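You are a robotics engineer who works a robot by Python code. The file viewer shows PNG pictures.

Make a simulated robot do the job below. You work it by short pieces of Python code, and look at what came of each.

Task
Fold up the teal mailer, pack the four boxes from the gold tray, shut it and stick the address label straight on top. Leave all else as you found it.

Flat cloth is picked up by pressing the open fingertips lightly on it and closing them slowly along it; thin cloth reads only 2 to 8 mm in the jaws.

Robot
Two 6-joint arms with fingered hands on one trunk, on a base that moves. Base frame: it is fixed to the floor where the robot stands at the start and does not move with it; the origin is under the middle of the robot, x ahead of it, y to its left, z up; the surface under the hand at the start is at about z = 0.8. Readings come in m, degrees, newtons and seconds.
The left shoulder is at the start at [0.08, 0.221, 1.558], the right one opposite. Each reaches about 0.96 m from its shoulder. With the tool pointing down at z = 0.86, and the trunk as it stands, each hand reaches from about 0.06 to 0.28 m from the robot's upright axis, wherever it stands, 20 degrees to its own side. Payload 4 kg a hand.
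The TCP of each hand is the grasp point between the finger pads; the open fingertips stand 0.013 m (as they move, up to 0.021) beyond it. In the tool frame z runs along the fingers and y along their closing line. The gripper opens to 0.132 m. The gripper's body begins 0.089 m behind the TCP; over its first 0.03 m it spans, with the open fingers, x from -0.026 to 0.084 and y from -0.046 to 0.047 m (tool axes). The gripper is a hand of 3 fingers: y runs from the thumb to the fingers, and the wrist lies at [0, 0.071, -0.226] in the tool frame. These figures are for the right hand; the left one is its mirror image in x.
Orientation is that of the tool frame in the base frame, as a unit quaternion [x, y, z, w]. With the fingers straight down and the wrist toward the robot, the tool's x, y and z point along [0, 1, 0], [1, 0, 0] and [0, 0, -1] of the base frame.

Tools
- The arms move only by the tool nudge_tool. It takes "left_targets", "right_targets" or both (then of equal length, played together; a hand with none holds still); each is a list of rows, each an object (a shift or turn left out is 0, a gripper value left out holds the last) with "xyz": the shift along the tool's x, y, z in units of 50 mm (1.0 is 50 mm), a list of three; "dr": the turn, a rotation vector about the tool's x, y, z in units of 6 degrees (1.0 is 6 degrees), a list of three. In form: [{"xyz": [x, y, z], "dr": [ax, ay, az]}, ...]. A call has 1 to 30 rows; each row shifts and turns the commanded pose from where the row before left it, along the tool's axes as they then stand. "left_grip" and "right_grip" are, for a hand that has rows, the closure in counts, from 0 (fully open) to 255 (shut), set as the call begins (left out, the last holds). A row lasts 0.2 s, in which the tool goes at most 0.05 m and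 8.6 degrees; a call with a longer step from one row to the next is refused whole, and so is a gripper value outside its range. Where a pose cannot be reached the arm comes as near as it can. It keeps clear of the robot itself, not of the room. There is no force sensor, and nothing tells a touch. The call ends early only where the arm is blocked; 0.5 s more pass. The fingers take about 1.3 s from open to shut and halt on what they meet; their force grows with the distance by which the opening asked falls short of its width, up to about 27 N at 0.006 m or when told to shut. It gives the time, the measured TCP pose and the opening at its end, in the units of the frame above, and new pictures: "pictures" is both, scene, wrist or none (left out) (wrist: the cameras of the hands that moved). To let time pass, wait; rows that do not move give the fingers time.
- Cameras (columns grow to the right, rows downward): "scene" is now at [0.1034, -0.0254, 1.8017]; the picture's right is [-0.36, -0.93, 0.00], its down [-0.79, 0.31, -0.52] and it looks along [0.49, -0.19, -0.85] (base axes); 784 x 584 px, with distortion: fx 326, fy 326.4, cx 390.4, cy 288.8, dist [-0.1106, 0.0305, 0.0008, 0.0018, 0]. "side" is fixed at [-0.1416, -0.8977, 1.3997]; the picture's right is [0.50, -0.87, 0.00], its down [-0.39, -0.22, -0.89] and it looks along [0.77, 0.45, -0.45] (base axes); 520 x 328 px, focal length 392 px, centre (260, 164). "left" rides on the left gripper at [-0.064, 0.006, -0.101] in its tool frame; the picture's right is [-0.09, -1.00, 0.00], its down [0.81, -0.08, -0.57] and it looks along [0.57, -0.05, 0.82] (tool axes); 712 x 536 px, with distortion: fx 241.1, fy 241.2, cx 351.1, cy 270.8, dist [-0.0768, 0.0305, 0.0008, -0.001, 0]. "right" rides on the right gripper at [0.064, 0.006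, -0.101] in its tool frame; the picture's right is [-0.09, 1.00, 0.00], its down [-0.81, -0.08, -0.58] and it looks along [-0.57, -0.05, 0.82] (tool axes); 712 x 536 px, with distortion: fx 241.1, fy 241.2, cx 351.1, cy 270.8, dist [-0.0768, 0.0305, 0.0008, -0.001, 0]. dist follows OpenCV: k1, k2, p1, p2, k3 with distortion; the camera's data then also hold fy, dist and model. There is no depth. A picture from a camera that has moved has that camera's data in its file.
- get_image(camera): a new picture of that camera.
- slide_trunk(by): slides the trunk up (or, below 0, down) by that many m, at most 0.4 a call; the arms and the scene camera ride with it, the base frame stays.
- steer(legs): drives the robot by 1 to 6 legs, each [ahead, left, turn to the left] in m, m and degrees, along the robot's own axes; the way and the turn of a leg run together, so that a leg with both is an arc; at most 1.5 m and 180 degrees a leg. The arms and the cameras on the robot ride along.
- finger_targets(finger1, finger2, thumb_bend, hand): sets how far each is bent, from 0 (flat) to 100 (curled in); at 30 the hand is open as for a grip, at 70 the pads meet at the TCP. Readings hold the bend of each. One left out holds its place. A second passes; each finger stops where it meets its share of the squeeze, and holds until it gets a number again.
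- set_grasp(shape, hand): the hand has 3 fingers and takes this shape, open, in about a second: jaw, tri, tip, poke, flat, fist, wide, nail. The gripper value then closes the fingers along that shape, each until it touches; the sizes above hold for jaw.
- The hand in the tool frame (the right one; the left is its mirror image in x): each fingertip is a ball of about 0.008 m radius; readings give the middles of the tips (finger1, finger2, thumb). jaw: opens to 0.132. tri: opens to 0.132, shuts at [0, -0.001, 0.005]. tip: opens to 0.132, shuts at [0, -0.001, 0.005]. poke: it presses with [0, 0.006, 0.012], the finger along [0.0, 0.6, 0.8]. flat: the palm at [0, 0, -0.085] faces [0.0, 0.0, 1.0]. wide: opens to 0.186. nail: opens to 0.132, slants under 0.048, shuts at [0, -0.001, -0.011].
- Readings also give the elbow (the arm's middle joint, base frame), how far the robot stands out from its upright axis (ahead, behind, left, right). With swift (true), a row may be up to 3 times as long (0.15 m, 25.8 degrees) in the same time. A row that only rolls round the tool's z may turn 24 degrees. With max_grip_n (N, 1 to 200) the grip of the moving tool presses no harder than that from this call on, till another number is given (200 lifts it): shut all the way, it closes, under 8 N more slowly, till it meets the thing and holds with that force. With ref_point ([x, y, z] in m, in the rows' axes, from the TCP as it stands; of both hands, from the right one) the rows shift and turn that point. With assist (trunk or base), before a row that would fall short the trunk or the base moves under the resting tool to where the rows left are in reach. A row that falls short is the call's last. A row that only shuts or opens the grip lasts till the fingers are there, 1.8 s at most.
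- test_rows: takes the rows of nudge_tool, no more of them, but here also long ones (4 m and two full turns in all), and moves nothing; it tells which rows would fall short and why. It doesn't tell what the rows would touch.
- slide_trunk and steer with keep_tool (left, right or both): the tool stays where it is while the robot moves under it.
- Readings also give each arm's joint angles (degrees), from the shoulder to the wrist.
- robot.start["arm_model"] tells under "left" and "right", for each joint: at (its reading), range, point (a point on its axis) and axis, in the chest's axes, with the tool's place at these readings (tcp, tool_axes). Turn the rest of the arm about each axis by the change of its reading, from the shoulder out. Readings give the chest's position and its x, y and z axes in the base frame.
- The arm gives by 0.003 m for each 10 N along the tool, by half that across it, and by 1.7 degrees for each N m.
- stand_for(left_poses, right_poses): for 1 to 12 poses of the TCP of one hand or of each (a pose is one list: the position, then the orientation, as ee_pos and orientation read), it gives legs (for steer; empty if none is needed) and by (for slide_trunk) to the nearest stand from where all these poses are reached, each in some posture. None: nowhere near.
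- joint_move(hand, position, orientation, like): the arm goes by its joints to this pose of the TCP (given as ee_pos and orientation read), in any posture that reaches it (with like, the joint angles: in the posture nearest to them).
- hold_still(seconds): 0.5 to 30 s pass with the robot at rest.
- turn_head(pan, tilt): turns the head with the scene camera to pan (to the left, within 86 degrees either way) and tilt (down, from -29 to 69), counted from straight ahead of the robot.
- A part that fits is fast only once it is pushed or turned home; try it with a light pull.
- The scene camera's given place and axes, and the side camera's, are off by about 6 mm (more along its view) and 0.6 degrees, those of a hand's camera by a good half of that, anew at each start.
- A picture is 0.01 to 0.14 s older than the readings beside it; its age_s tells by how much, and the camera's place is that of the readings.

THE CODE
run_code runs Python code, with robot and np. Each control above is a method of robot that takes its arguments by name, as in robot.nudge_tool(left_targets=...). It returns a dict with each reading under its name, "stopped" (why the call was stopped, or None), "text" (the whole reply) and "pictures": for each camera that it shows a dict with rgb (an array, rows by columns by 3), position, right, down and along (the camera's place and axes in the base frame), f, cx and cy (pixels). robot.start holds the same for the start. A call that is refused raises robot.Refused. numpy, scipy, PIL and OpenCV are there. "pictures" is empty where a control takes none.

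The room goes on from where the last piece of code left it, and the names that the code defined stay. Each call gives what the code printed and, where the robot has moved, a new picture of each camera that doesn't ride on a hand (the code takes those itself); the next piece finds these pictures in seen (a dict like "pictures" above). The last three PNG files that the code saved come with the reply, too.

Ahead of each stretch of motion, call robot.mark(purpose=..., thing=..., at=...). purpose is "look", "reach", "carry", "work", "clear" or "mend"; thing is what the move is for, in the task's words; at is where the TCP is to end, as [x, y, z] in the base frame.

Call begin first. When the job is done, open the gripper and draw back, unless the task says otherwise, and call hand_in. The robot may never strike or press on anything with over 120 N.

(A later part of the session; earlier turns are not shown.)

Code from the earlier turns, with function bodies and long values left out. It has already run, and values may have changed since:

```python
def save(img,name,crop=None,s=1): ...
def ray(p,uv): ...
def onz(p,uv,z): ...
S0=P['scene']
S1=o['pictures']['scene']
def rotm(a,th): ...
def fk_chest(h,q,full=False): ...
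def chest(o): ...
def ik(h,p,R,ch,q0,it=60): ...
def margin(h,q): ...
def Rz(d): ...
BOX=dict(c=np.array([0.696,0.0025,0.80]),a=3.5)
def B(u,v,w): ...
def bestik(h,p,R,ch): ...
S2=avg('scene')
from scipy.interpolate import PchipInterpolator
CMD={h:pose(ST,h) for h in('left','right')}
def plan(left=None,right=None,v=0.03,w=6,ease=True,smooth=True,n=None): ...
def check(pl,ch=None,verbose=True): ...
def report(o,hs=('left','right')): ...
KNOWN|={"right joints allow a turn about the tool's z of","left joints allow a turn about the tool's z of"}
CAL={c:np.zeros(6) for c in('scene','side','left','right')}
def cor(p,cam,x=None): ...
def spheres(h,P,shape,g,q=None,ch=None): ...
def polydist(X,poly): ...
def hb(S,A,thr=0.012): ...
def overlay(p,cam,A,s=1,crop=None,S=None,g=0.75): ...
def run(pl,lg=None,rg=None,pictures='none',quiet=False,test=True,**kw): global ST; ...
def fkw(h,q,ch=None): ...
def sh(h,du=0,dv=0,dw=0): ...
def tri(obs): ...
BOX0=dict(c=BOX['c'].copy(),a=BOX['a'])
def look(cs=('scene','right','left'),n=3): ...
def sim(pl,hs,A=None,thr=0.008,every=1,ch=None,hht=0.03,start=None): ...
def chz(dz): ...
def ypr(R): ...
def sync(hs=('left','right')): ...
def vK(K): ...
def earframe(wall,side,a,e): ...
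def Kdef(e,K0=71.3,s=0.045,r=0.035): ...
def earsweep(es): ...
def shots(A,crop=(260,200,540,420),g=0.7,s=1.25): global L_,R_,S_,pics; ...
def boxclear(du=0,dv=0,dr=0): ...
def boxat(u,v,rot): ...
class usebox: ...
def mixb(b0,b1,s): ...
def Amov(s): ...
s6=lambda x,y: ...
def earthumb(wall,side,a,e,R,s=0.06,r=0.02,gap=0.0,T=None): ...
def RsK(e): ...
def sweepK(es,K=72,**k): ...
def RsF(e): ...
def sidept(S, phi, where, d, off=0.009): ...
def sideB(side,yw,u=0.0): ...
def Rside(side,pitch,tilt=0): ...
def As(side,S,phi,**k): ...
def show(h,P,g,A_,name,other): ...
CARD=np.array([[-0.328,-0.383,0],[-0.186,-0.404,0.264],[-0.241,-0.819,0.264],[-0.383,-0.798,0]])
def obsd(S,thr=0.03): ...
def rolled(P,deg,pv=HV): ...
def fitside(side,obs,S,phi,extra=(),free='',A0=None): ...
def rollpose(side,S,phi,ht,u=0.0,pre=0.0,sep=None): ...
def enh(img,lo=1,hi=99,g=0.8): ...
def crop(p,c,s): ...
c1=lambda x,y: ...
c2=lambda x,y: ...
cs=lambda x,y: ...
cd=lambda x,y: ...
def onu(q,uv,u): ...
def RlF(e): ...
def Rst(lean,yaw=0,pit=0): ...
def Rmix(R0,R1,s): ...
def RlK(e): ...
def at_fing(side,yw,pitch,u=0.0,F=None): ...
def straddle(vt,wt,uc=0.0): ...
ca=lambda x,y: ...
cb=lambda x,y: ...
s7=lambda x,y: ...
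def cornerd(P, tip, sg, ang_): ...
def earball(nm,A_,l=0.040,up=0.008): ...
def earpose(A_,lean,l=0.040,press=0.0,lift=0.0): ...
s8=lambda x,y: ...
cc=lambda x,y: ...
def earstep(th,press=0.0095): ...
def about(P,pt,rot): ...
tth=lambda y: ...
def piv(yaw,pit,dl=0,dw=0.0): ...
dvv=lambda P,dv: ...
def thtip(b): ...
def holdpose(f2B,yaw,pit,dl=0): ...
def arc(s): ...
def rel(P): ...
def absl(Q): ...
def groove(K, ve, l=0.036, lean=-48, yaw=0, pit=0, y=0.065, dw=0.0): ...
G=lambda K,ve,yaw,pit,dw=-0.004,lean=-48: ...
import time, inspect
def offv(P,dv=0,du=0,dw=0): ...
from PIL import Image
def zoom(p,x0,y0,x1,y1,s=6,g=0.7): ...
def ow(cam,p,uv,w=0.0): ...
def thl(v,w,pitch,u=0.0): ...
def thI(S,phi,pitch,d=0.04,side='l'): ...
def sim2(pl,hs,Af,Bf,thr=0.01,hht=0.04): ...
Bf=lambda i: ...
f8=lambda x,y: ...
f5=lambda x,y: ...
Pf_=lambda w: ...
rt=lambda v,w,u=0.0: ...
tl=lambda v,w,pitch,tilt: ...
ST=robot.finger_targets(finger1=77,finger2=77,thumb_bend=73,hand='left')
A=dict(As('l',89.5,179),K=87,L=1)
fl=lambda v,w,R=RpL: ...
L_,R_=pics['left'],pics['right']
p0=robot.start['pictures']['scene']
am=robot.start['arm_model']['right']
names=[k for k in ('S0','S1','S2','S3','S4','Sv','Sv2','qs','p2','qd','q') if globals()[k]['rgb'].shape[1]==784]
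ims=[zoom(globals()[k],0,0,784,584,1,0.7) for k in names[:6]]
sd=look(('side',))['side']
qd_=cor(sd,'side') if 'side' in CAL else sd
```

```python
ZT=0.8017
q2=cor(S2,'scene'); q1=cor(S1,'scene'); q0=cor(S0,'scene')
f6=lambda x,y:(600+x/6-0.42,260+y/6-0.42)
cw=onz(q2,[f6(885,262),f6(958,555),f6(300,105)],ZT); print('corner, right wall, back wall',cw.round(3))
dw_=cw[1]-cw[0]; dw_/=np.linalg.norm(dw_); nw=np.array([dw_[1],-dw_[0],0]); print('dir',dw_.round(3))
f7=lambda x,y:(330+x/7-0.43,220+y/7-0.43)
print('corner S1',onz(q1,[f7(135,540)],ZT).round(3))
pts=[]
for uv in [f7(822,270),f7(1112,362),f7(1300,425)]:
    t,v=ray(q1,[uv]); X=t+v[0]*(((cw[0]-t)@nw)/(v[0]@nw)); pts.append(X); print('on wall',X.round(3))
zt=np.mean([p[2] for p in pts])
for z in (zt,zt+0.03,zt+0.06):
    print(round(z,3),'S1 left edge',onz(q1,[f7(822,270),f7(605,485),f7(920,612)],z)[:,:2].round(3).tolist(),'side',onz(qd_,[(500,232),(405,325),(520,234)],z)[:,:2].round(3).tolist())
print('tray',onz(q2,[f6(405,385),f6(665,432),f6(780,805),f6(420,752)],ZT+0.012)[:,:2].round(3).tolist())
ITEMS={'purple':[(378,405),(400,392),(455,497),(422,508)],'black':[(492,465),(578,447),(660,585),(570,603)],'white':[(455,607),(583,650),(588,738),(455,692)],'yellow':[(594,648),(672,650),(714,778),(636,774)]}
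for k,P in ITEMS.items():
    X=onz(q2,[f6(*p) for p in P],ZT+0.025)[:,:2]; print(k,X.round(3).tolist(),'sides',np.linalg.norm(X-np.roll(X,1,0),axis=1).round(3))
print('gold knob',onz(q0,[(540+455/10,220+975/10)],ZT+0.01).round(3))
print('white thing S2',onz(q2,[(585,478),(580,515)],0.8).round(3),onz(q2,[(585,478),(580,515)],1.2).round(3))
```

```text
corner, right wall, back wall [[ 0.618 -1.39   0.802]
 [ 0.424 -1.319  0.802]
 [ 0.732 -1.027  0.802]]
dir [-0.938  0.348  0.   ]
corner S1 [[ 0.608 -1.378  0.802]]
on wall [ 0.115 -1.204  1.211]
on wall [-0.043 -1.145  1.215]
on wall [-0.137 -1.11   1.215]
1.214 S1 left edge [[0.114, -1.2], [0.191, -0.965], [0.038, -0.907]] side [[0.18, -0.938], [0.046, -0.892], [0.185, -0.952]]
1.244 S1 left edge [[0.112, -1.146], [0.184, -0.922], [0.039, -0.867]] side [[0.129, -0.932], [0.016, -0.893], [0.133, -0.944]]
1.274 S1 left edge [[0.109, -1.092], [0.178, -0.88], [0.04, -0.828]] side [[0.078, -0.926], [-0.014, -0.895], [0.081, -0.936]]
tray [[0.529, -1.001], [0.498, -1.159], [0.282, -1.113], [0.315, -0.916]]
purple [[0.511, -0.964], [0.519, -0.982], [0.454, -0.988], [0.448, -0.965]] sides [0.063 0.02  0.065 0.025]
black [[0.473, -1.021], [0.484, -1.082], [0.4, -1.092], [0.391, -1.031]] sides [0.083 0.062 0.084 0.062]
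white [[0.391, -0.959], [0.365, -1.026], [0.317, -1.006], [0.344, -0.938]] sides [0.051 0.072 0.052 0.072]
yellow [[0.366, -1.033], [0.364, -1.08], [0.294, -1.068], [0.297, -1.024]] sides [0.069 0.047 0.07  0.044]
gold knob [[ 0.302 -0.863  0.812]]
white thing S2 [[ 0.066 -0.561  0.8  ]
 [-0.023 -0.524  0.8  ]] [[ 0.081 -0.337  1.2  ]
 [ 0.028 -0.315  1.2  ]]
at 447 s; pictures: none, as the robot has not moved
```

```python
BOX['c']=B(0,-0.0015,0)
TO=np.array([0.426,-0.018]); TSv=np.array([0.335,0.942]); TT=np.array([0.942,-0.335])
def st2w(s,t): return TO+s*TSv+t*TT
def w2st(p): d=np.asarray(p)[:2]-TO; return d@TSv,d@TT
def chat(x,y,hd,z): return (np.array([x,y,z]),Rz(hd))
def Rdown(az,tilt=0,pitch=0):
    # tool z down, tool y at azimuth az; tilt about tool y, pitch about tool x
    y=np.array([np.cos(np.radians(az)),np.sin(np.radians(az)),0]); z=np.array([0,0,-1.]); R=np.c_[np.cross(y,z),y,z]
    return R@rotm((0,1,0),np.radians(tilt))@rotm((1,0,0),np.radians(pitch))
CARDW=np.array([Rz(BOX0['a'])@p+BOX0['c'] for p in np.array(CARD)]); print(CARDW.round(3))
SHELF=np.array([[0.195,-0.935,1.2],[0.115,-1.21,1.2],[-0.8,-0.87,1.2],[-0.74,-0.59,1.2]])
def armS(h,q,ch):
    c,C=ch; _,_,pts,_=fk_chest(h,q,True); sh_=C@pts[1]+c; e=C@pts[2]+c; w=C@pts[4]+c
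    t=np.linspace(0,1,12)[:,None]
    return np.vstack([sh_*(1-t)+e*t,e*(1-t)+w*t]),np.r_[np.linspace(0.085,0.075,12),np.linspace(0.075,0.045,12)]
def armclear(h,q,ch):
    X,r=armS(h,q,ch); return (polydist(X,SHELF)-r-0.02).min(),(polydist(X,CARDW)-r).min()
PICK={'white':((0.354,-0.982,0.825),158.5),'yellow':((0.33,-1.051,0.825),81),'black':((0.437,-1.057,0.825),98),'purple':((0.485,-0.975,0.825),93)}
poses=[(np.array(p),Rdown(az)) for p,az in PICK.values()]+[(B(0,v,w),Rdown(BOX['a']+180)) for v,w in((0.04,0.016),(-0.045,0.016),(0.04,0.12))]
def evalstand(s,t,hd,z,poses):
    ch=chat(*st2w(s,t),hd,z); out=[]
    for p,R in poses:
        m,q=bestik('right',p,R,ch)
        if m is None: return None
        out.append((m,q,armclear('right',q,ch)))
    return out
res=[]
for s in(-0.30,-0.36):
  for t in(-0.19,-0.24):
    for hd in(-35,-20,-5):
      for z in(1.25,1.32,1.39):
        o=evalstand(s,t,hd,z,poses)
        if o: print(s,t,hd,z,'min q4 %.0f'%min(x[1][3] for x in o),'margin %.0f'%min(x[0] for x in o),'shelf %.3f card %.3f'%(min(x[2][0] for x in o),min(x[2][1] for x in o)))
```

```text
[[ 0.398 -0.403  0.804]
 [ 0.541 -0.415  1.068]
 [ 0.513 -0.833  1.068]
 [ 0.37  -0.821  0.804]]
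-0.3 -0.19 -35 1.25 min q4 59 margin 19 shelf 0.112 card 0.007
-0.3 -0.19 -35 1.32 min q4 48 margin 23 shelf 0.107 card 0.012
-0.3 -0.19 -35 1.39 min q4 26 margin 24 shelf 0.096 card 0.017
-0.3 -0.19 -20 1.25 min q4 72 margin 13 shelf 0.112 card 0.000
-0.3 -0.19 -20 1.32 min q4 64 margin 16 shelf 0.109 card 0.005
-0.3 -0.19 -20 1.39 min q4 50 margin 20 shelf 0.101 card 0.010
-0.3 -0.19 -5 1.25 min q4 78 margin 7 shelf 0.112 card -0.008
-0.3 -0.19 -5 1.32 min q4 70 margin 9 shelf 0.111 card -0.002
-0.3 -0.19 -5 1.39 min q4 58 margin 12 shelf 0.106 card 0.003
-0.3 -0.24 -35 1.25 min q4 40 margin 19 shelf 0.109 card 0.012
-0.3 -0.24 -20 1.25 min q4 60 margin 17 shelf 0.112 card 0.005
-0.3 -0.24 -20 1.32 min q4 49 margin 21 shelf 0.107 card 0.010
-0.3 -0.24 -20 1.39 min q4 27 margin 25 shelf 0.096 card 0.015
-0.3 -0.24 -5 1.25 min q4 68 margin 11 shelf 0.112 card -0.002
-0.3 -0.24 -5 1.32 min q4 59 margin 14 shelf 0.109 card 0.003
-0.3 -0.24 -5 1.39 min q4 44 margin 18 shelf 0.101 card 0.008
-0.36 -0.19 -35 1.25 min q4 36 margin 22 shelf 0.112 card 0.010
-0.36 -0.19 -20 1.25 min q4 56 margin 16 shelf 0.112 card 0.004
-0.36 -0.19 -20 1.32 min q4 44 margin 19 shelf 0.110 card 0.009
-0.36 -0.19 -5 1.25 min q4 72 margin 10 shelf 0.112 card -0.004
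-0.36 -0.19 -5 1.32 min q4 63 margin 12 shelf 0.112 card 0.002
-0.36 -0.19 -5 1.39 min q4 49 margin 16 shelf 0.106 card 0.007
-0.36 -0.24 -20 1.25 min q4 45 margin 20 shelf 0.112 card 0.009
-0.36 -0.24 -20 1.32 min q4 27 margin 24 shelf 0.108 card 0.013
-0.36 -0.24 -5 1.25 min q4 65 margin 14 shelf 0.112 card 0.002
-0.36 -0.24 -5 1.32 min q4 56 margin 17 shelf 0.110 card 0.007
-0.36 -0.24 -5 1.39 min q4 39 margin 21 shelf 0.102 card 0.012
at 447 s; pictures: none, as the robot has not moved
```

```python
SX,SY=st2w(-0.33,-0.195); SH=-18; SZ=1.385; CHP=chat(SX,SY,SH,SZ); print(SX,SY)
for (p,R),nm in zip(poses,list(PICK)+['boxL','boxR','boxup']):
    m,q=bestik('right',p,R,CHP); print(nm,int(m),q.round(0),np.round(armclear('right',q,CHP),3))
print('over the card')
for p,az in [((0.38,-0.99,1.12),150),((0.38,-0.99,1.12),110),((0.50,-0.75,1.13),140),((0.58,-0.45,1.13),165),((0.60,-0.2,1.11),181),((0.61,-0.1,1.0),181)]:
    m,q=bestik('right',np.array(p),Rdown(az),CHP); print(p,az,m and int(m),None if q is None else (q.round(0),np.round(armclear('right',q,CHP),3)))
print('left park')
for q in ([30,-10,0,100,20,-85,-90],[35,-15,0,115,20,-90,-80],[25,-20,0,120,30,-85,-90],[30,-20,0,125,25,-75,-80]):
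    T,RT=fk_chest('left',q); print(q,T.round(3),'after',(CHP[1]@T+CHP[0]).round(3),ypr(CHP[1]@RT))
print(ST['left_joint angles'],ST['right_joint angles'],ST['chest position'],ST['robot x, y, heading'])
```

```text
0.13176000000000002 -0.263535
white 41 [ 54.  16.   0.  83.  31. -73. 128.] [0.103 0.164]
yellow 28 [  49.   23.    0.   72.  -23.  -62. -143.] [0.114 0.135]
black 20 [  41.   31.    0.   59.  -18.  -54. -151.] [0.136 0.083]
purple 34 [  32.   25.    0.   70.  -26.  -63. -137.] [0.198 0.011]
boxL 40 [ -61.   40.    0.   43.  -31.  -56. -126.] [0.327 0.149]
boxR 34 [ -55.   28.    0.   64.  -25.  -60. -138.] [0.327 0.101]
boxup 35 [ -61.   39.    0.   63.  -27.  -72. -136.] [0.327 0.154]
over the card
(0.38, -0.99, 1.12) 150 8 (array([  50.,   36.,    0.,  106.,   24., -106.,  156.]), array([0.044, 0.198]))
(0.38, -0.99, 1.12) 110 None None
(0.5, -0.75, 1.13) 140 None None
(0.58, -0.45, 1.13) 165 None None
(0.6, -0.2, 1.11) 181 10 (array([ -55.,   34.,    0.,  105.,  -23., -105., -157.]), array([0.327, 0.134]))
(0.61, -0.1, 1.0) 181 28 (array([ -62.,   35.,    0.,   83.,  -26.,  -87., -142.]), array([0.327, 0.159]))
left park
[30, -10, 0, 100, 20, -85, -90] [ 0.445  0.249 -0.585] after [ 0.632 -0.164  0.8  ] ('z', [0.23, -0.84, -0.5], 'y', [0.03, -0.5, 0.86])
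[35, -15, 0, 115, 20, -90, -80] [ 0.437  0.279 -0.517] after [ 0.633 -0.133  0.868] ('z', [0.42, -0.77, -0.47], 'y', [0.11, -0.48, 0.87])
[25, -20, 0, 120, 30, -85, -90] [ 0.422  0.175 -0.479] after [ 0.587 -0.228  0.906] ('z', [0.22, -0.92, -0.32], 'y', [-0.19, -0.36, 0.91])
[30, -20, 0, 125, 25, -75, -80] [ 0.468  0.252 -0.437] after [ 0.655 -0.168  0.948] ('z', [0.55, -0.79, -0.28], 'y', [-0.2, -0.45, 0.87])
[-29.6, 12.9, 0.0, 65.3, -23.1, -92.5, -57.5] [-0.9, 3.6, 0.0, 77.9, -28.2, -82.4, -86.0] [0.1763, 0.0003, 1.5836] [0.1794, -0.0021, 0.4]
at 447 s; pictures: none, as the robot has not moved
```

```python
for q in ([62,-15,0,125,0,-85,-70],[70,-15,0,128,10,-85,-80],[55,-15,0,130,-10,-90,-57],[50,-10,0,128,-10,-92,-50]):
    T,RT=fk_chest('left',q); print(q,T.round(3),'after',(CHP[1]@T+CHP[0]).round(3),ypr(CHP[1]@RT))
def qk(p,R,q0,ch=None,h='right'):
    q,e=ik(h,np.array(p),R,ch or CHP,q0,200); return q,e
qs0=[45,20,0,75,-25,-65,-100]
for nm,p,R in [('white',PICK['white'][0],Rdown(-21.5)),('white up',(0.354,-0.982,1.0),Rdown(-21.5)),('white up2',(0.36,-0.99,1.10),Rdown(-21.5,0,12)),('white up3',(0.36,-0.99,1.10),Rdown(-21.5,0,-12)),('purple',PICK['purple'][0],Rdown(93,12)),('purple',PICK['purple'][0],Rdown(93,-12))]:
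    q,e=qk(p,R,qs0); print(nm,round(e,4),q.round(0),np.round(armclear('right',q,CHP),3),ypr(R))
for q in ([45,35,0,100,-25,-95,-100],[45,30,0,105,-20,-90,-80],[10,45,0,90,-25,-95,-125],[-25,45,0,90,-25,-95,-135],[-55,40,0,85,-25,-90,-135]):
    T,RT=fk_chest('right',q); print(q,(CHP[1]@T+CHP[0]).round(3),ypr(CHP[1]@RT),np.round(armclear('right',q,CHP),3))
```

```text
[62, -15, 0, 125, 0, -85, -70] [ 0.337  0.529 -0.474] after [0.615 0.135 0.911] ('z', [0.8, -0.09, -0.6], 'y', [0.46, -0.55, 0.7])
[70, -15, 0, 128, 10, -85, -80] [ 0.323  0.533 -0.44 ] after [0.604 0.143 0.945] ('z', [0.85, -0.16, -0.51], 'y', [0.34, -0.58, 0.74])
[55, -15, 0, 130, -10, -90, -57] [ 0.34   0.532 -0.446] after [0.619 0.138 0.939] ('z', [0.78, 0.07, -0.62], 'y', [0.56, -0.51, 0.65])
[50, -10, 0, 128, -10, -92, -50] [ 0.385  0.541 -0.425] after [0.665 0.132 0.96 ] ('z', [0.82, 0.08, -0.57], 'y', [0.53, -0.48, 0.7])
white 0.0198 [  43.   35.    0.   54.  -28. -115.  -46.] [0.121 0.096] ('z', [0.0, 0.0, -1.0], 'y', [0.92, -0.39, 0.0])
white up 0.1695 [  41.   39.    0.   79.  -42. -115.  -67.] [0.093 0.139] ('z', [0.0, 0.0, -1.0], 'y', [0.92, -0.39, 0.0])
white up2 0.2069 [  37.   54.    0.   65.  -64. -115.  -83.] [0.112 0.152] ('z', [-0.19, 0.08, -0.98], 'y', [0.9, -0.38, -0.21])
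white up3 0.2236 [  43.   45.    0.   92.  -42. -115.  -75.] [0.081 0.175] ('z', [0.19, -0.08, -0.98], 'y', [0.9, -0.38, 0.21])
purple 0.0 [  28.   30.    0.   60.  -36.  -68. -136.] [ 0.208 -0.02 ] ('z', [-0.21, -0.01, -0.98], 'y', [-0.03, 1.0, 0.0])
purple 0.0001 [  36.   20.    0.   76.  -15.  -57. -139.] [0.185 0.043] ('z', [0.21, 0.01, -0.98], 'y', [-0.03, 1.0, 0.0])
[45, 35, 0, 100, -25, -95, -100] [ 0.423 -1.086  1.127] ('z', [0.47, -0.38, -0.8], 'y', [0.76, 0.64, 0.14]) [0.069 0.181]
[45, 30, 0, 105, -20, -90, -80] [ 0.446 -1.087  1.141] ('z', [0.62, -0.52, -0.58], 'y', [0.77, 0.54, 0.34]) [0.072 0.183]
[10, 45, 0, 90, -25, -95, -125] [ 0.715 -0.831  1.156] ('z', [0.36, -0.01, -0.93], 'y', [-0.03, 1.0, -0.02]) [0.262 0.077]
[-25, 45, 0, 90, -25, -95, -135] [ 0.791 -0.448  1.151] ('z', [0.22, 0.13, -0.97], 'y', [-0.7, 0.72, -0.07]) [0.327 0.062]
[-55, 40, 0, 85, -25, -90, -135] [ 0.674 -0.134  1.068] ('z', [0.06, 0.15, -0.99], 'y', [-0.97, 0.24, -0.02]) [0.327 0.133]
at 447 s; pictures: none, as the robot has not moved
```

```python
def qway(h,qs,ch=None,n=4,P0=None):
    # poses along a smooth joint-space path through qs
    qs=np.array(qs,float); d=np.r_[0,np.cumsum(np.abs(np.diff(qs,axis=0)).max(1))]
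    f=PchipInterpolator(d,qs); return [fkw(h,f(x),ch) for x in np.linspace(0,d[-1],n*(len(qs)-1)+1)[1:]]
def worldclear(h,P,q,g,ch=None):
    ch=ch or chest(ST); S=spheres(h,P,'jaw',g); X,r=armS(h,q,ch)
    return {'shelfA':(polydist(X,SHELF)-r-0.02).min(),'cardA':(polydist(X,CARDW)-r).min(),'shelfH':(polydist(S[0],SHELF)-S[1]-0.02).min(),'cardH':(polydist(S[0],CARDW)-S[1]).min()}
def wsim(pl,g=100,thr=0.03,ch=None):
    Q=check(pl,ch)
    for h in pl:
        for i,(P,q) in enumerate(zip(pl[h],Q[h])):
            c={k:round(v*1000) for k,v in worldclear(h,P,q,g,ch).items() if v<thr}
            if c: print(h,i,c)
    return Q
qR=[45,24,0,96,-22,-86,-140]; T,RT=fk_chest('right',qR); print((CHP[1]@T+CHP[0]).round(3),ypr(CHP[1]@RT),np.round(armclear('right',qR,CHP),3))
qL=[66,-10,0,130,5,-88,-70]; T,RT=fk_chest('left',qL); print((CHP[1]@T+CHP[0]).round(3),ypr(CHP[1]@RT))
r1=sh('right',dw=0.035,du=-0.004); l1=sh('left',dw=0.035,du=-0.004)
q1r=ik('right',*r1,chest(ST),ST['right_joint angles'])[0]; q1l=ik('left',*l1,chest(ST),ST['left_joint angles'])[0]
Wr=[r1]+qway('right',[q1r,[2,6,0,108,-26,-88,-105],qR]); Wl=[l1]+qway('left',[q1l,[-5,-2,0,105,-12,-92,-62],qL])
pl=plan(left=Wl,right=Wr,v=0.042,w=7.5); print(len(pl['left']))
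A=dict(A,Sl=90,Pl=90,Il=90,Sr=90,Pr=90,Ir=90,eFl=90,eKl=90,K=87,L=2)
sim(pl,{'left':('jaw',174,174),'right':('jaw',255,100)},A,thr=0.02); _=wsim(pl)
print(pl['right'][-1][0],pl['left'][-1][0])
```

```text
[ 0.368 -1.018  0.973] ('z', [0.11, -0.03, -0.99], 'y', [0.3, 0.96, 0.01]) [0.077 0.16 ]
[0.634 0.169 0.987] ('z', [0.88, -0.05, -0.48], 'y', [0.38, -0.56, 0.74])
21
left rows 21 min margin 17 max err 0.0000 max joint step 7 end q [ 66. -10.   0. 130.   5. -88. -70.]
right rows 21 min margin 27 max err 0.0000 max joint step 6 end q [  45.   24.    0.   96.  -22.  -86. -140.]
0  L{Sl: (18, f22), Pl: (17, f12), Il: (17, f12)} R{Sr: (18, th2), Pr: (18, th2)}
4  L{Wl: (16, f22)} R{L: (20, f22), Wr: (15, th2)}
5  R{L: (12, f22), T: (8, f22), Wr: (12, th2)}
6  R{T: (-3, f22)}
7  R{T: (3, f22)}
left rows 21 min margin 17 max err 0.0000 max joint step 7 end q [ 66. -10.   0. 130.   5. -88. -70.]
right rows 21 min margin 27 max err 0.0000 max joint step 6 end q [  45.   24.    0.   96.  -22.  -86. -140.]
[ 0.63626367 -0.64299983  1.17166668] [0.51844545 0.56811774 1.18612223]
at 447 s; pictures: none, as the robot has not moved
```

```python
Wr=[r1]+qway('right',[q1r,[6,-9,0,112,-26,-90,-105],qR]); Wl=[l1]+qway('left',[q1l,[-5,-6,0,105,-12,-92,-62],qL])
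pl=plan(left=Wl,right=Wr,v=0.044,w=7.5); print(len(pl['left']))
sim(pl,{'left':('jaw',174,174),'right':('jaw',255,100)},A,thr=0.02); _=wsim(pl)
x0,y0,h0=ST['robot x, y, heading']
for s in np.linspace(0,2,11):
    a=min(s,1); b=max(s-1,0); ch=chat(x0+(SX-x0)*a,y0+(SY-y0)*a,h0+(SH-h0)*a,1.583+(SZ-1.583)*b); out=[]
    for h,q in(('right',qR),('left',qL)):
        P=fkw(h,q,ch); c={k:round(v*1000) for k,v in worldclear(h,P,q,100,ch).items() if v<0.1}; S=spheres(h,P,'jaw',100,q,ch); c.update(hb(S,A,0.08)); c.update(obsd(S)); out.append(c)
    print(round(s,1),out)
```

```text
20
left rows 20 min margin 17 max err 0.0000 max joint step 7 end q [ 66. -10.   0. 130.   5. -88. -70.]
right rows 20 min margin 25 max err 0.0000 max joint step 8 end q [  45.   24.    0.   96.  -22.  -86. -140.]
0  L{Sl: (20, f12), Pl: (19, f12), Il: (19, f12)} R{Sr: (16, th2), Pr: (16, th2)}
left rows 20 min margin 17 max err 0.0000 max joint step 7 end q [ 66. -10.   0. 130.   5. -88. -70.]
right rows 20 min margin 25 max err 0.0000 max joint step 8 end q [  45.   24.    0.   96.  -22.  -86. -140.]
0.0 [{}, {}]
0.2 [{}, {}]
0.4 [{'cardH': 90}, {}]
0.6 [{'cardH': 93}, {}]
0.8 [{}, {}]
1.0 [{'shelfH': 93}, {}]
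1.2 [{'shelfH': 77}, {}]
1.4 [{'shelfA': 86, 'shelfH': 73}, {}]
1.6 [{'shelfA': 74, 'shelfH': 83}, {}]
1.8 [{'shelfA': 72, 'shelfH': 94}, {}]
2.0 [{'shelfA': 77, 'shelfH': 90}, {}]
at 447 s; pictures: none, as the robot has not moved
```

```python
robot.mark(purpose='clear',thing='folded teal mailer',at=pl['right'][1][0].round(3).tolist())
run({h:s[:2] for h,s in pl.items()})
rest={h:s[2:] for h,s in pl.items()}
shots(A,(300,200,540,420))
Image.fromarray(np.hstack([zoom(L_,120,40,260,300,5,0.55),zoom(R_,470,40,610,300,5,0.55)])).save('a.png')
```

```text
left box [-0.0017  0.1456  0.1149] err mm [ 1.6 -0.   0.1] deg 0.5 w 0.0429 bend [57.0, 57.0, 57.0]
right box [-0.0054 -0.1173  0.1185] err mm [ 0.1 -2.7 -0.9] deg 0.2 w 0.0 bend [73.0, 73.0, 74.0]
at 448 s; pictures: scene, side, b.png, c.png, a.png
```

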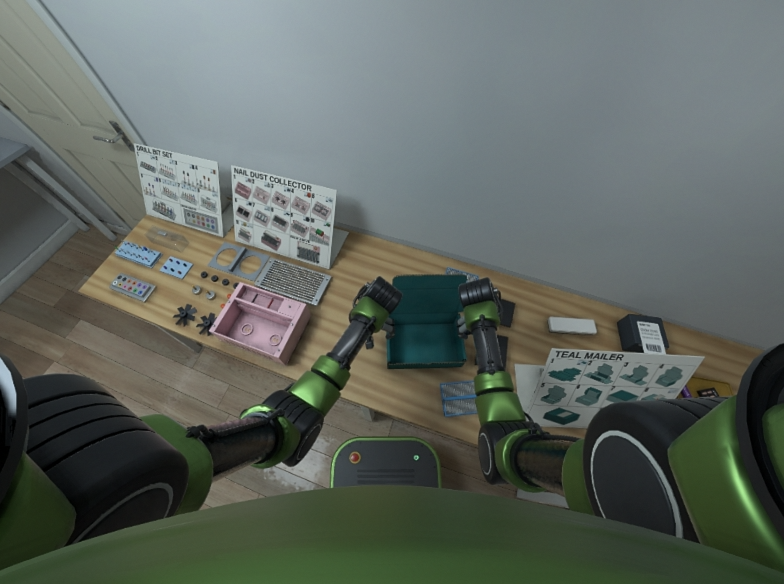

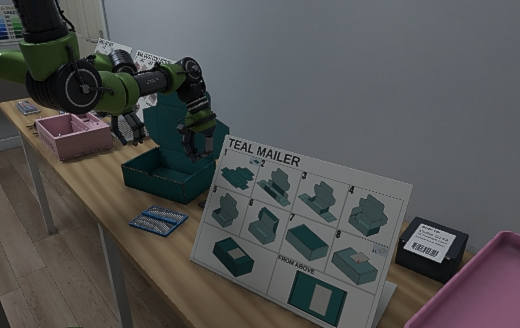

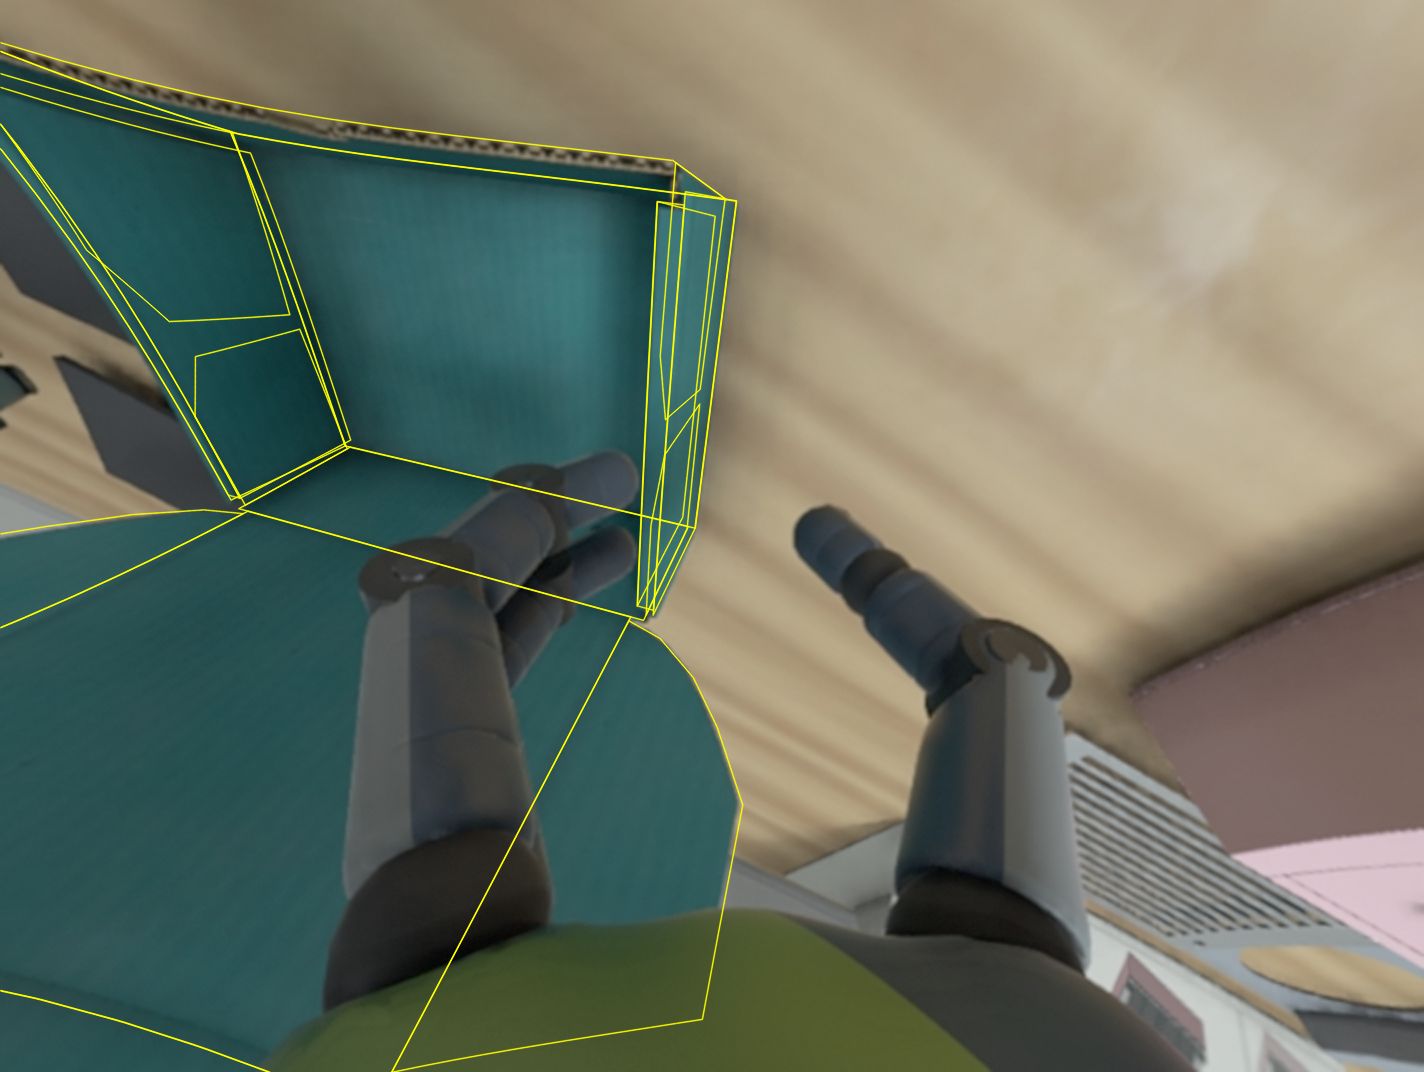

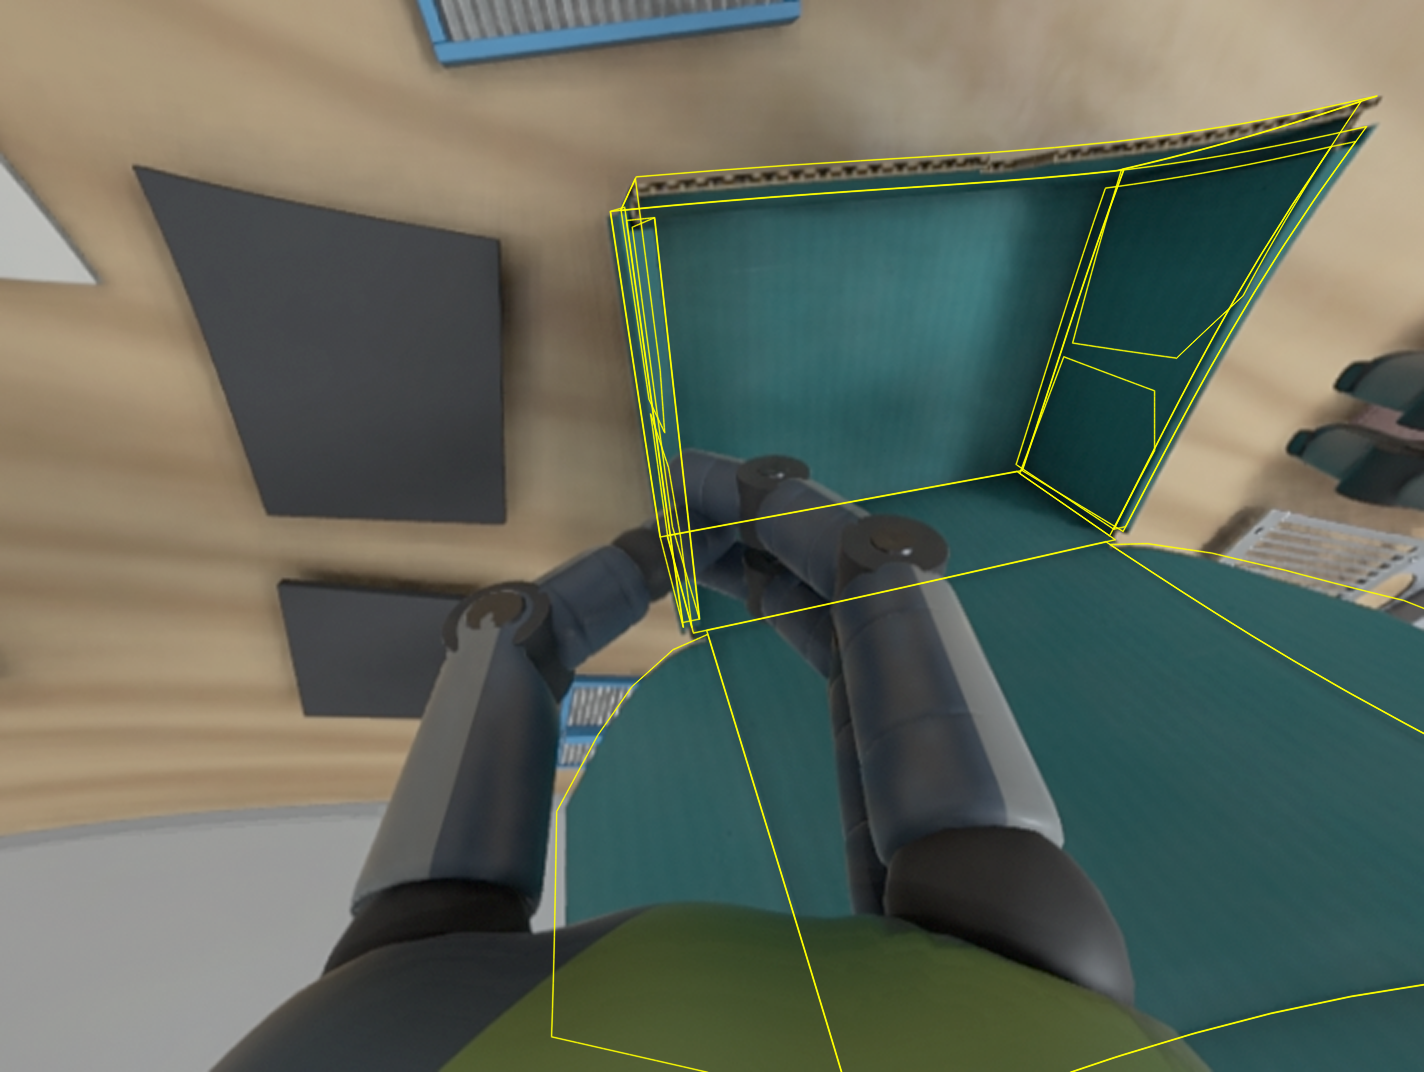

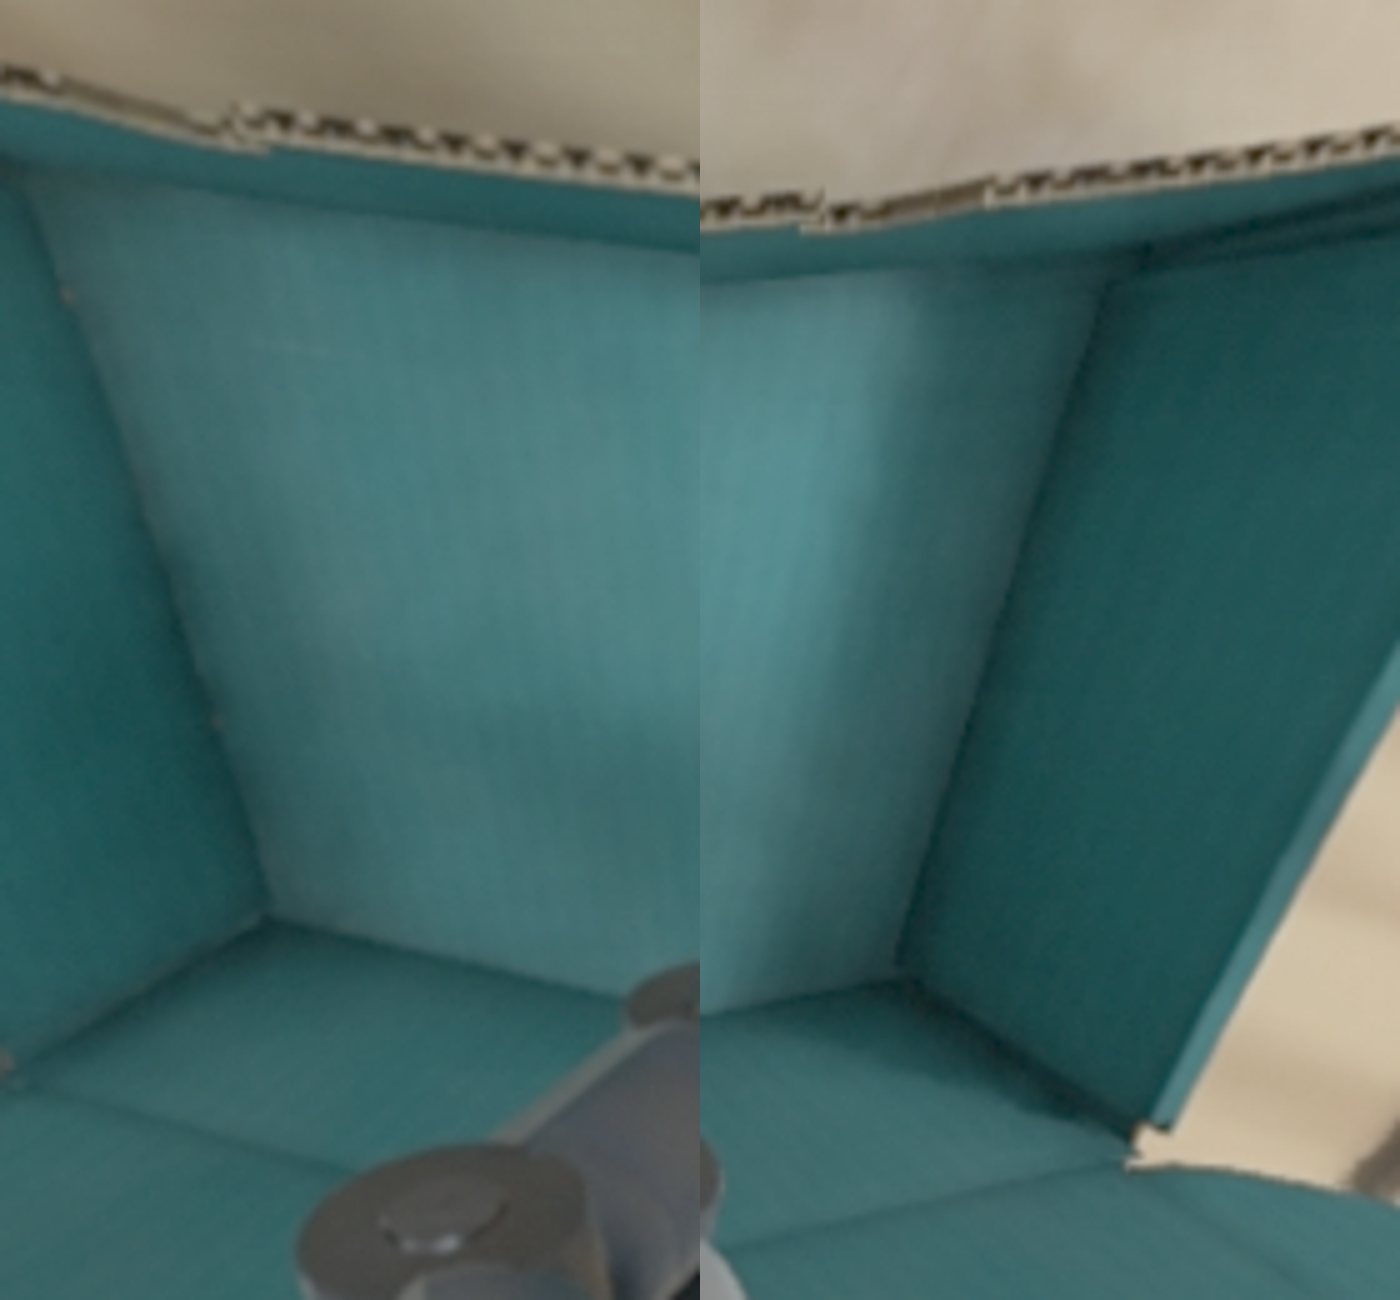

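```python
LF_,RF_=L_,R_
def legto(x,y,hd):
    x0,y0,h0=ST['robot x, y, heading']; th=np.radians(hd-h0); D=Rz(h0)[:2,:2].T@np.array([x-x0,y-y0])
    M=np.eye(2) if abs(th)<1e-6 else np.array([[np.sin(th),-(1-np.cos(th))],[1-np.cos(th),np.sin(th)]])/th
    d=np.linalg.solve(M,D); return [float(d[0]),float(d[1]),float(hd-h0)]
robot.mark(purpose='reach',thing='boxes on the gold tray',at=[0.368,-1.018,0.973])
run(rest,rg=100,quiet=True)
leg=legto(SX,SY,SH); print(leg)
ST=robot.steer(legs=[leg]); print(ST['stopped'],ST['robot x, y, heading'],ST['chest position'],ST['right_joint angles'])
print([ln for ln in ST['text'].split('\n') if ln.split(':')[0] not in KNOWN])
```

```text
[-0.00711387790293363, -0.26679069112392484, -18.4]
None [0.126, -0.2677, -18.2] [0.1295, -0.2645, 1.5831] [45.7, 23.3, 0.0, 97.5, -21.4, -86.5, -140.4]
[]
at 456 s; pictures: scene, side
```

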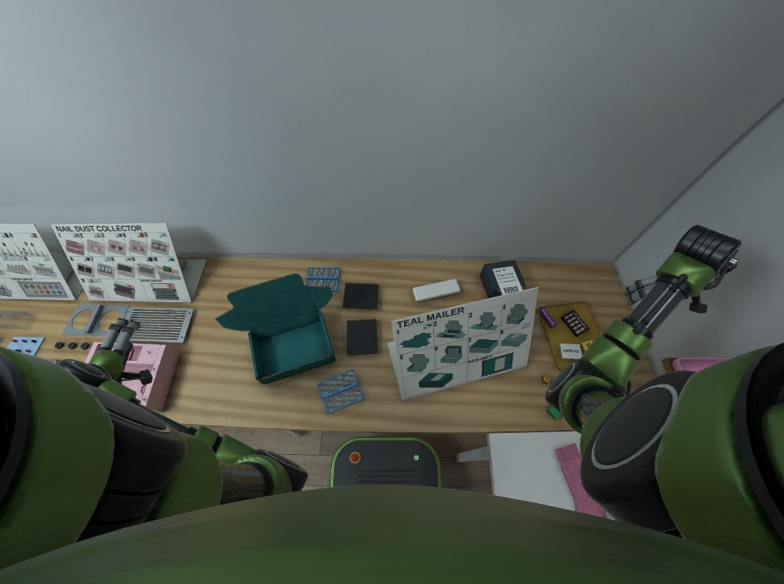

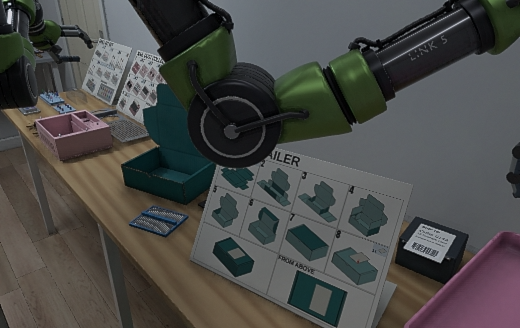

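```python
pics=look(('scene','right')); SA,RA=pics['scene'],pics['right']
save(overlay(SA,'scene',A,4,(200,240,420,420)),'a.png')
Image.fromarray(zoom(RA,0,0,712,536,2,0.7)).save('b.png')
ch=chest(ST); qn=np.array(ST['right_joint angles'])
for dz in(0,-0.05,-0.1,-0.15,-0.198):
    c=chz(dz); print(dz,{k:round(v*1000) for k,v in worldclear('right',fkw('right',qn,c),qn,100,c).items()})
print('shelf corner in scene',onz(cor(SA,'scene'),[(672,359),(727,357)],1.21).round(3))
```

```text
0 {'shelfA': 122, 'cardA': 284, 'shelfH': 84, 'cardH': 210}
-0.05 {'shelfA': 93, 'cardA': 252, 'shelfH': 63, 'cardH': 191}
-0.1 {'shelfA': 72, 'cardA': 221, 'shelfH': 65, 'cardH': 175}
-0.15 {'shelfA': 63, 'cardA': 192, 'shelfH': 85, 'cardH': 161}
-0.198 {'shelfA': 69, 'cardA': 169, 'shelfH': 78, 'cardH': 150}
shelf corner in scene [[ 0.213 -0.924  1.21 ]
 [ 0.174 -1.049  1.21 ]]
at 456 s; pictures: a.png, b.png
```

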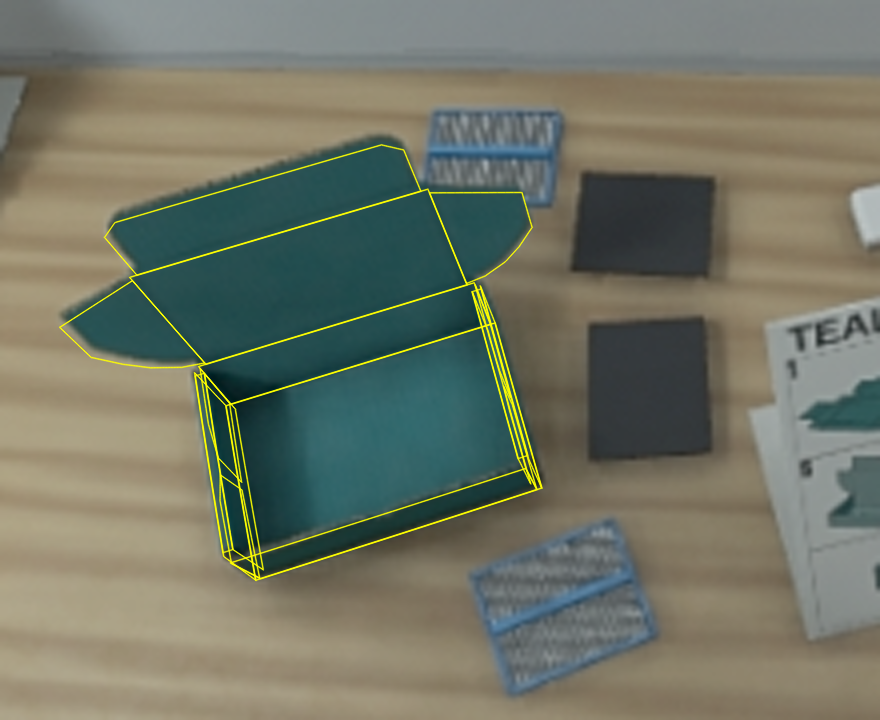

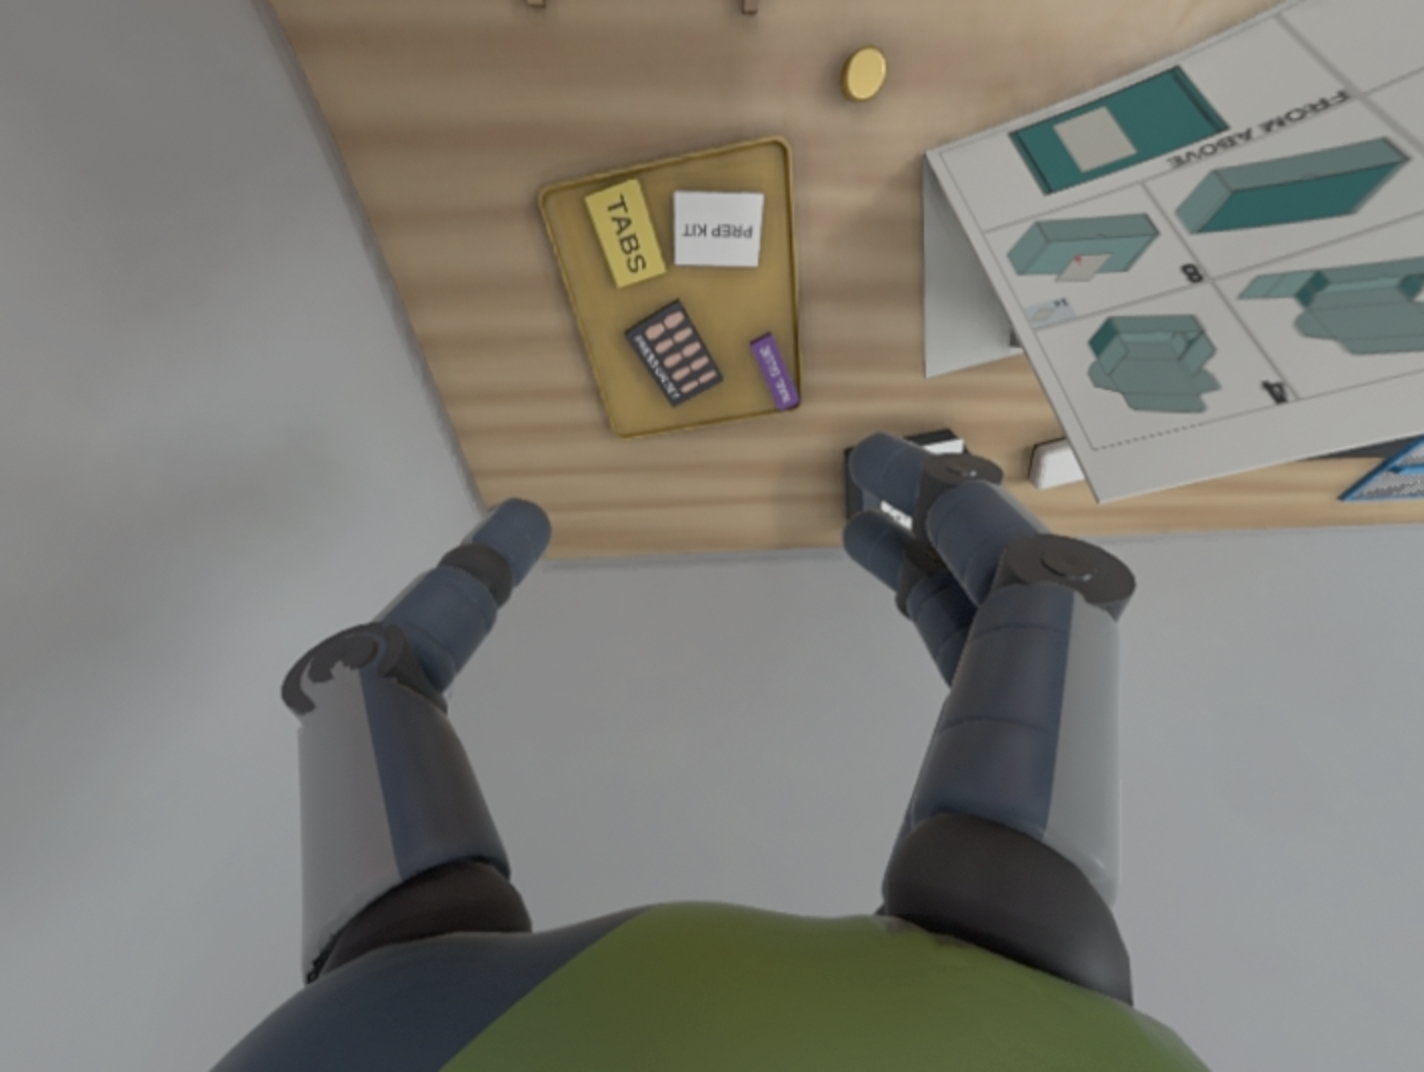

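```python
SHELF=np.array([[0.215,-0.92,1.2],[0.125,-1.21,1.2],[-0.8,-0.87,1.2],[-0.72,-0.575,1.2]])
ST=robot.slide_trunk(by=SZ-ST['chest position'][2]); print(ST['stopped'],ST['chest position']); sync(); report(ST)
pics=look(('scene','right')); SB,RB_=pics['scene'],pics['right']
Image.fromarray(zoom(RB_,200,0,520,260,5,0.7)).save('a.png')
Image.fromarray(zoom(RA,250,50,420,230,8,0.7)).save('b.png')
print(CMD['right'][0],ypr(CMD['right'][1]))
```

```text
None [0.1296, -0.2658, 1.3854]
left box [-0.0104  0.2859  0.1865] err mm [ 0.4 -1.8  2.2] deg 0.2 w 0.0429 bend [57.0, 57.0, 57.0]
right box [-0.306  -0.8904  0.1664] err mm [ 0.4  1.2 -2. ] deg 0.2 w 0.0793 bend [46.0, 46.0, 46.0]
[ 0.36137979 -1.01857006  0.97212805] ('z', [0.11, -0.03, -0.99], 'y', [0.3, 0.95, 0.01])
at 459 s; pictures: scene, side, a.png, b.png
```

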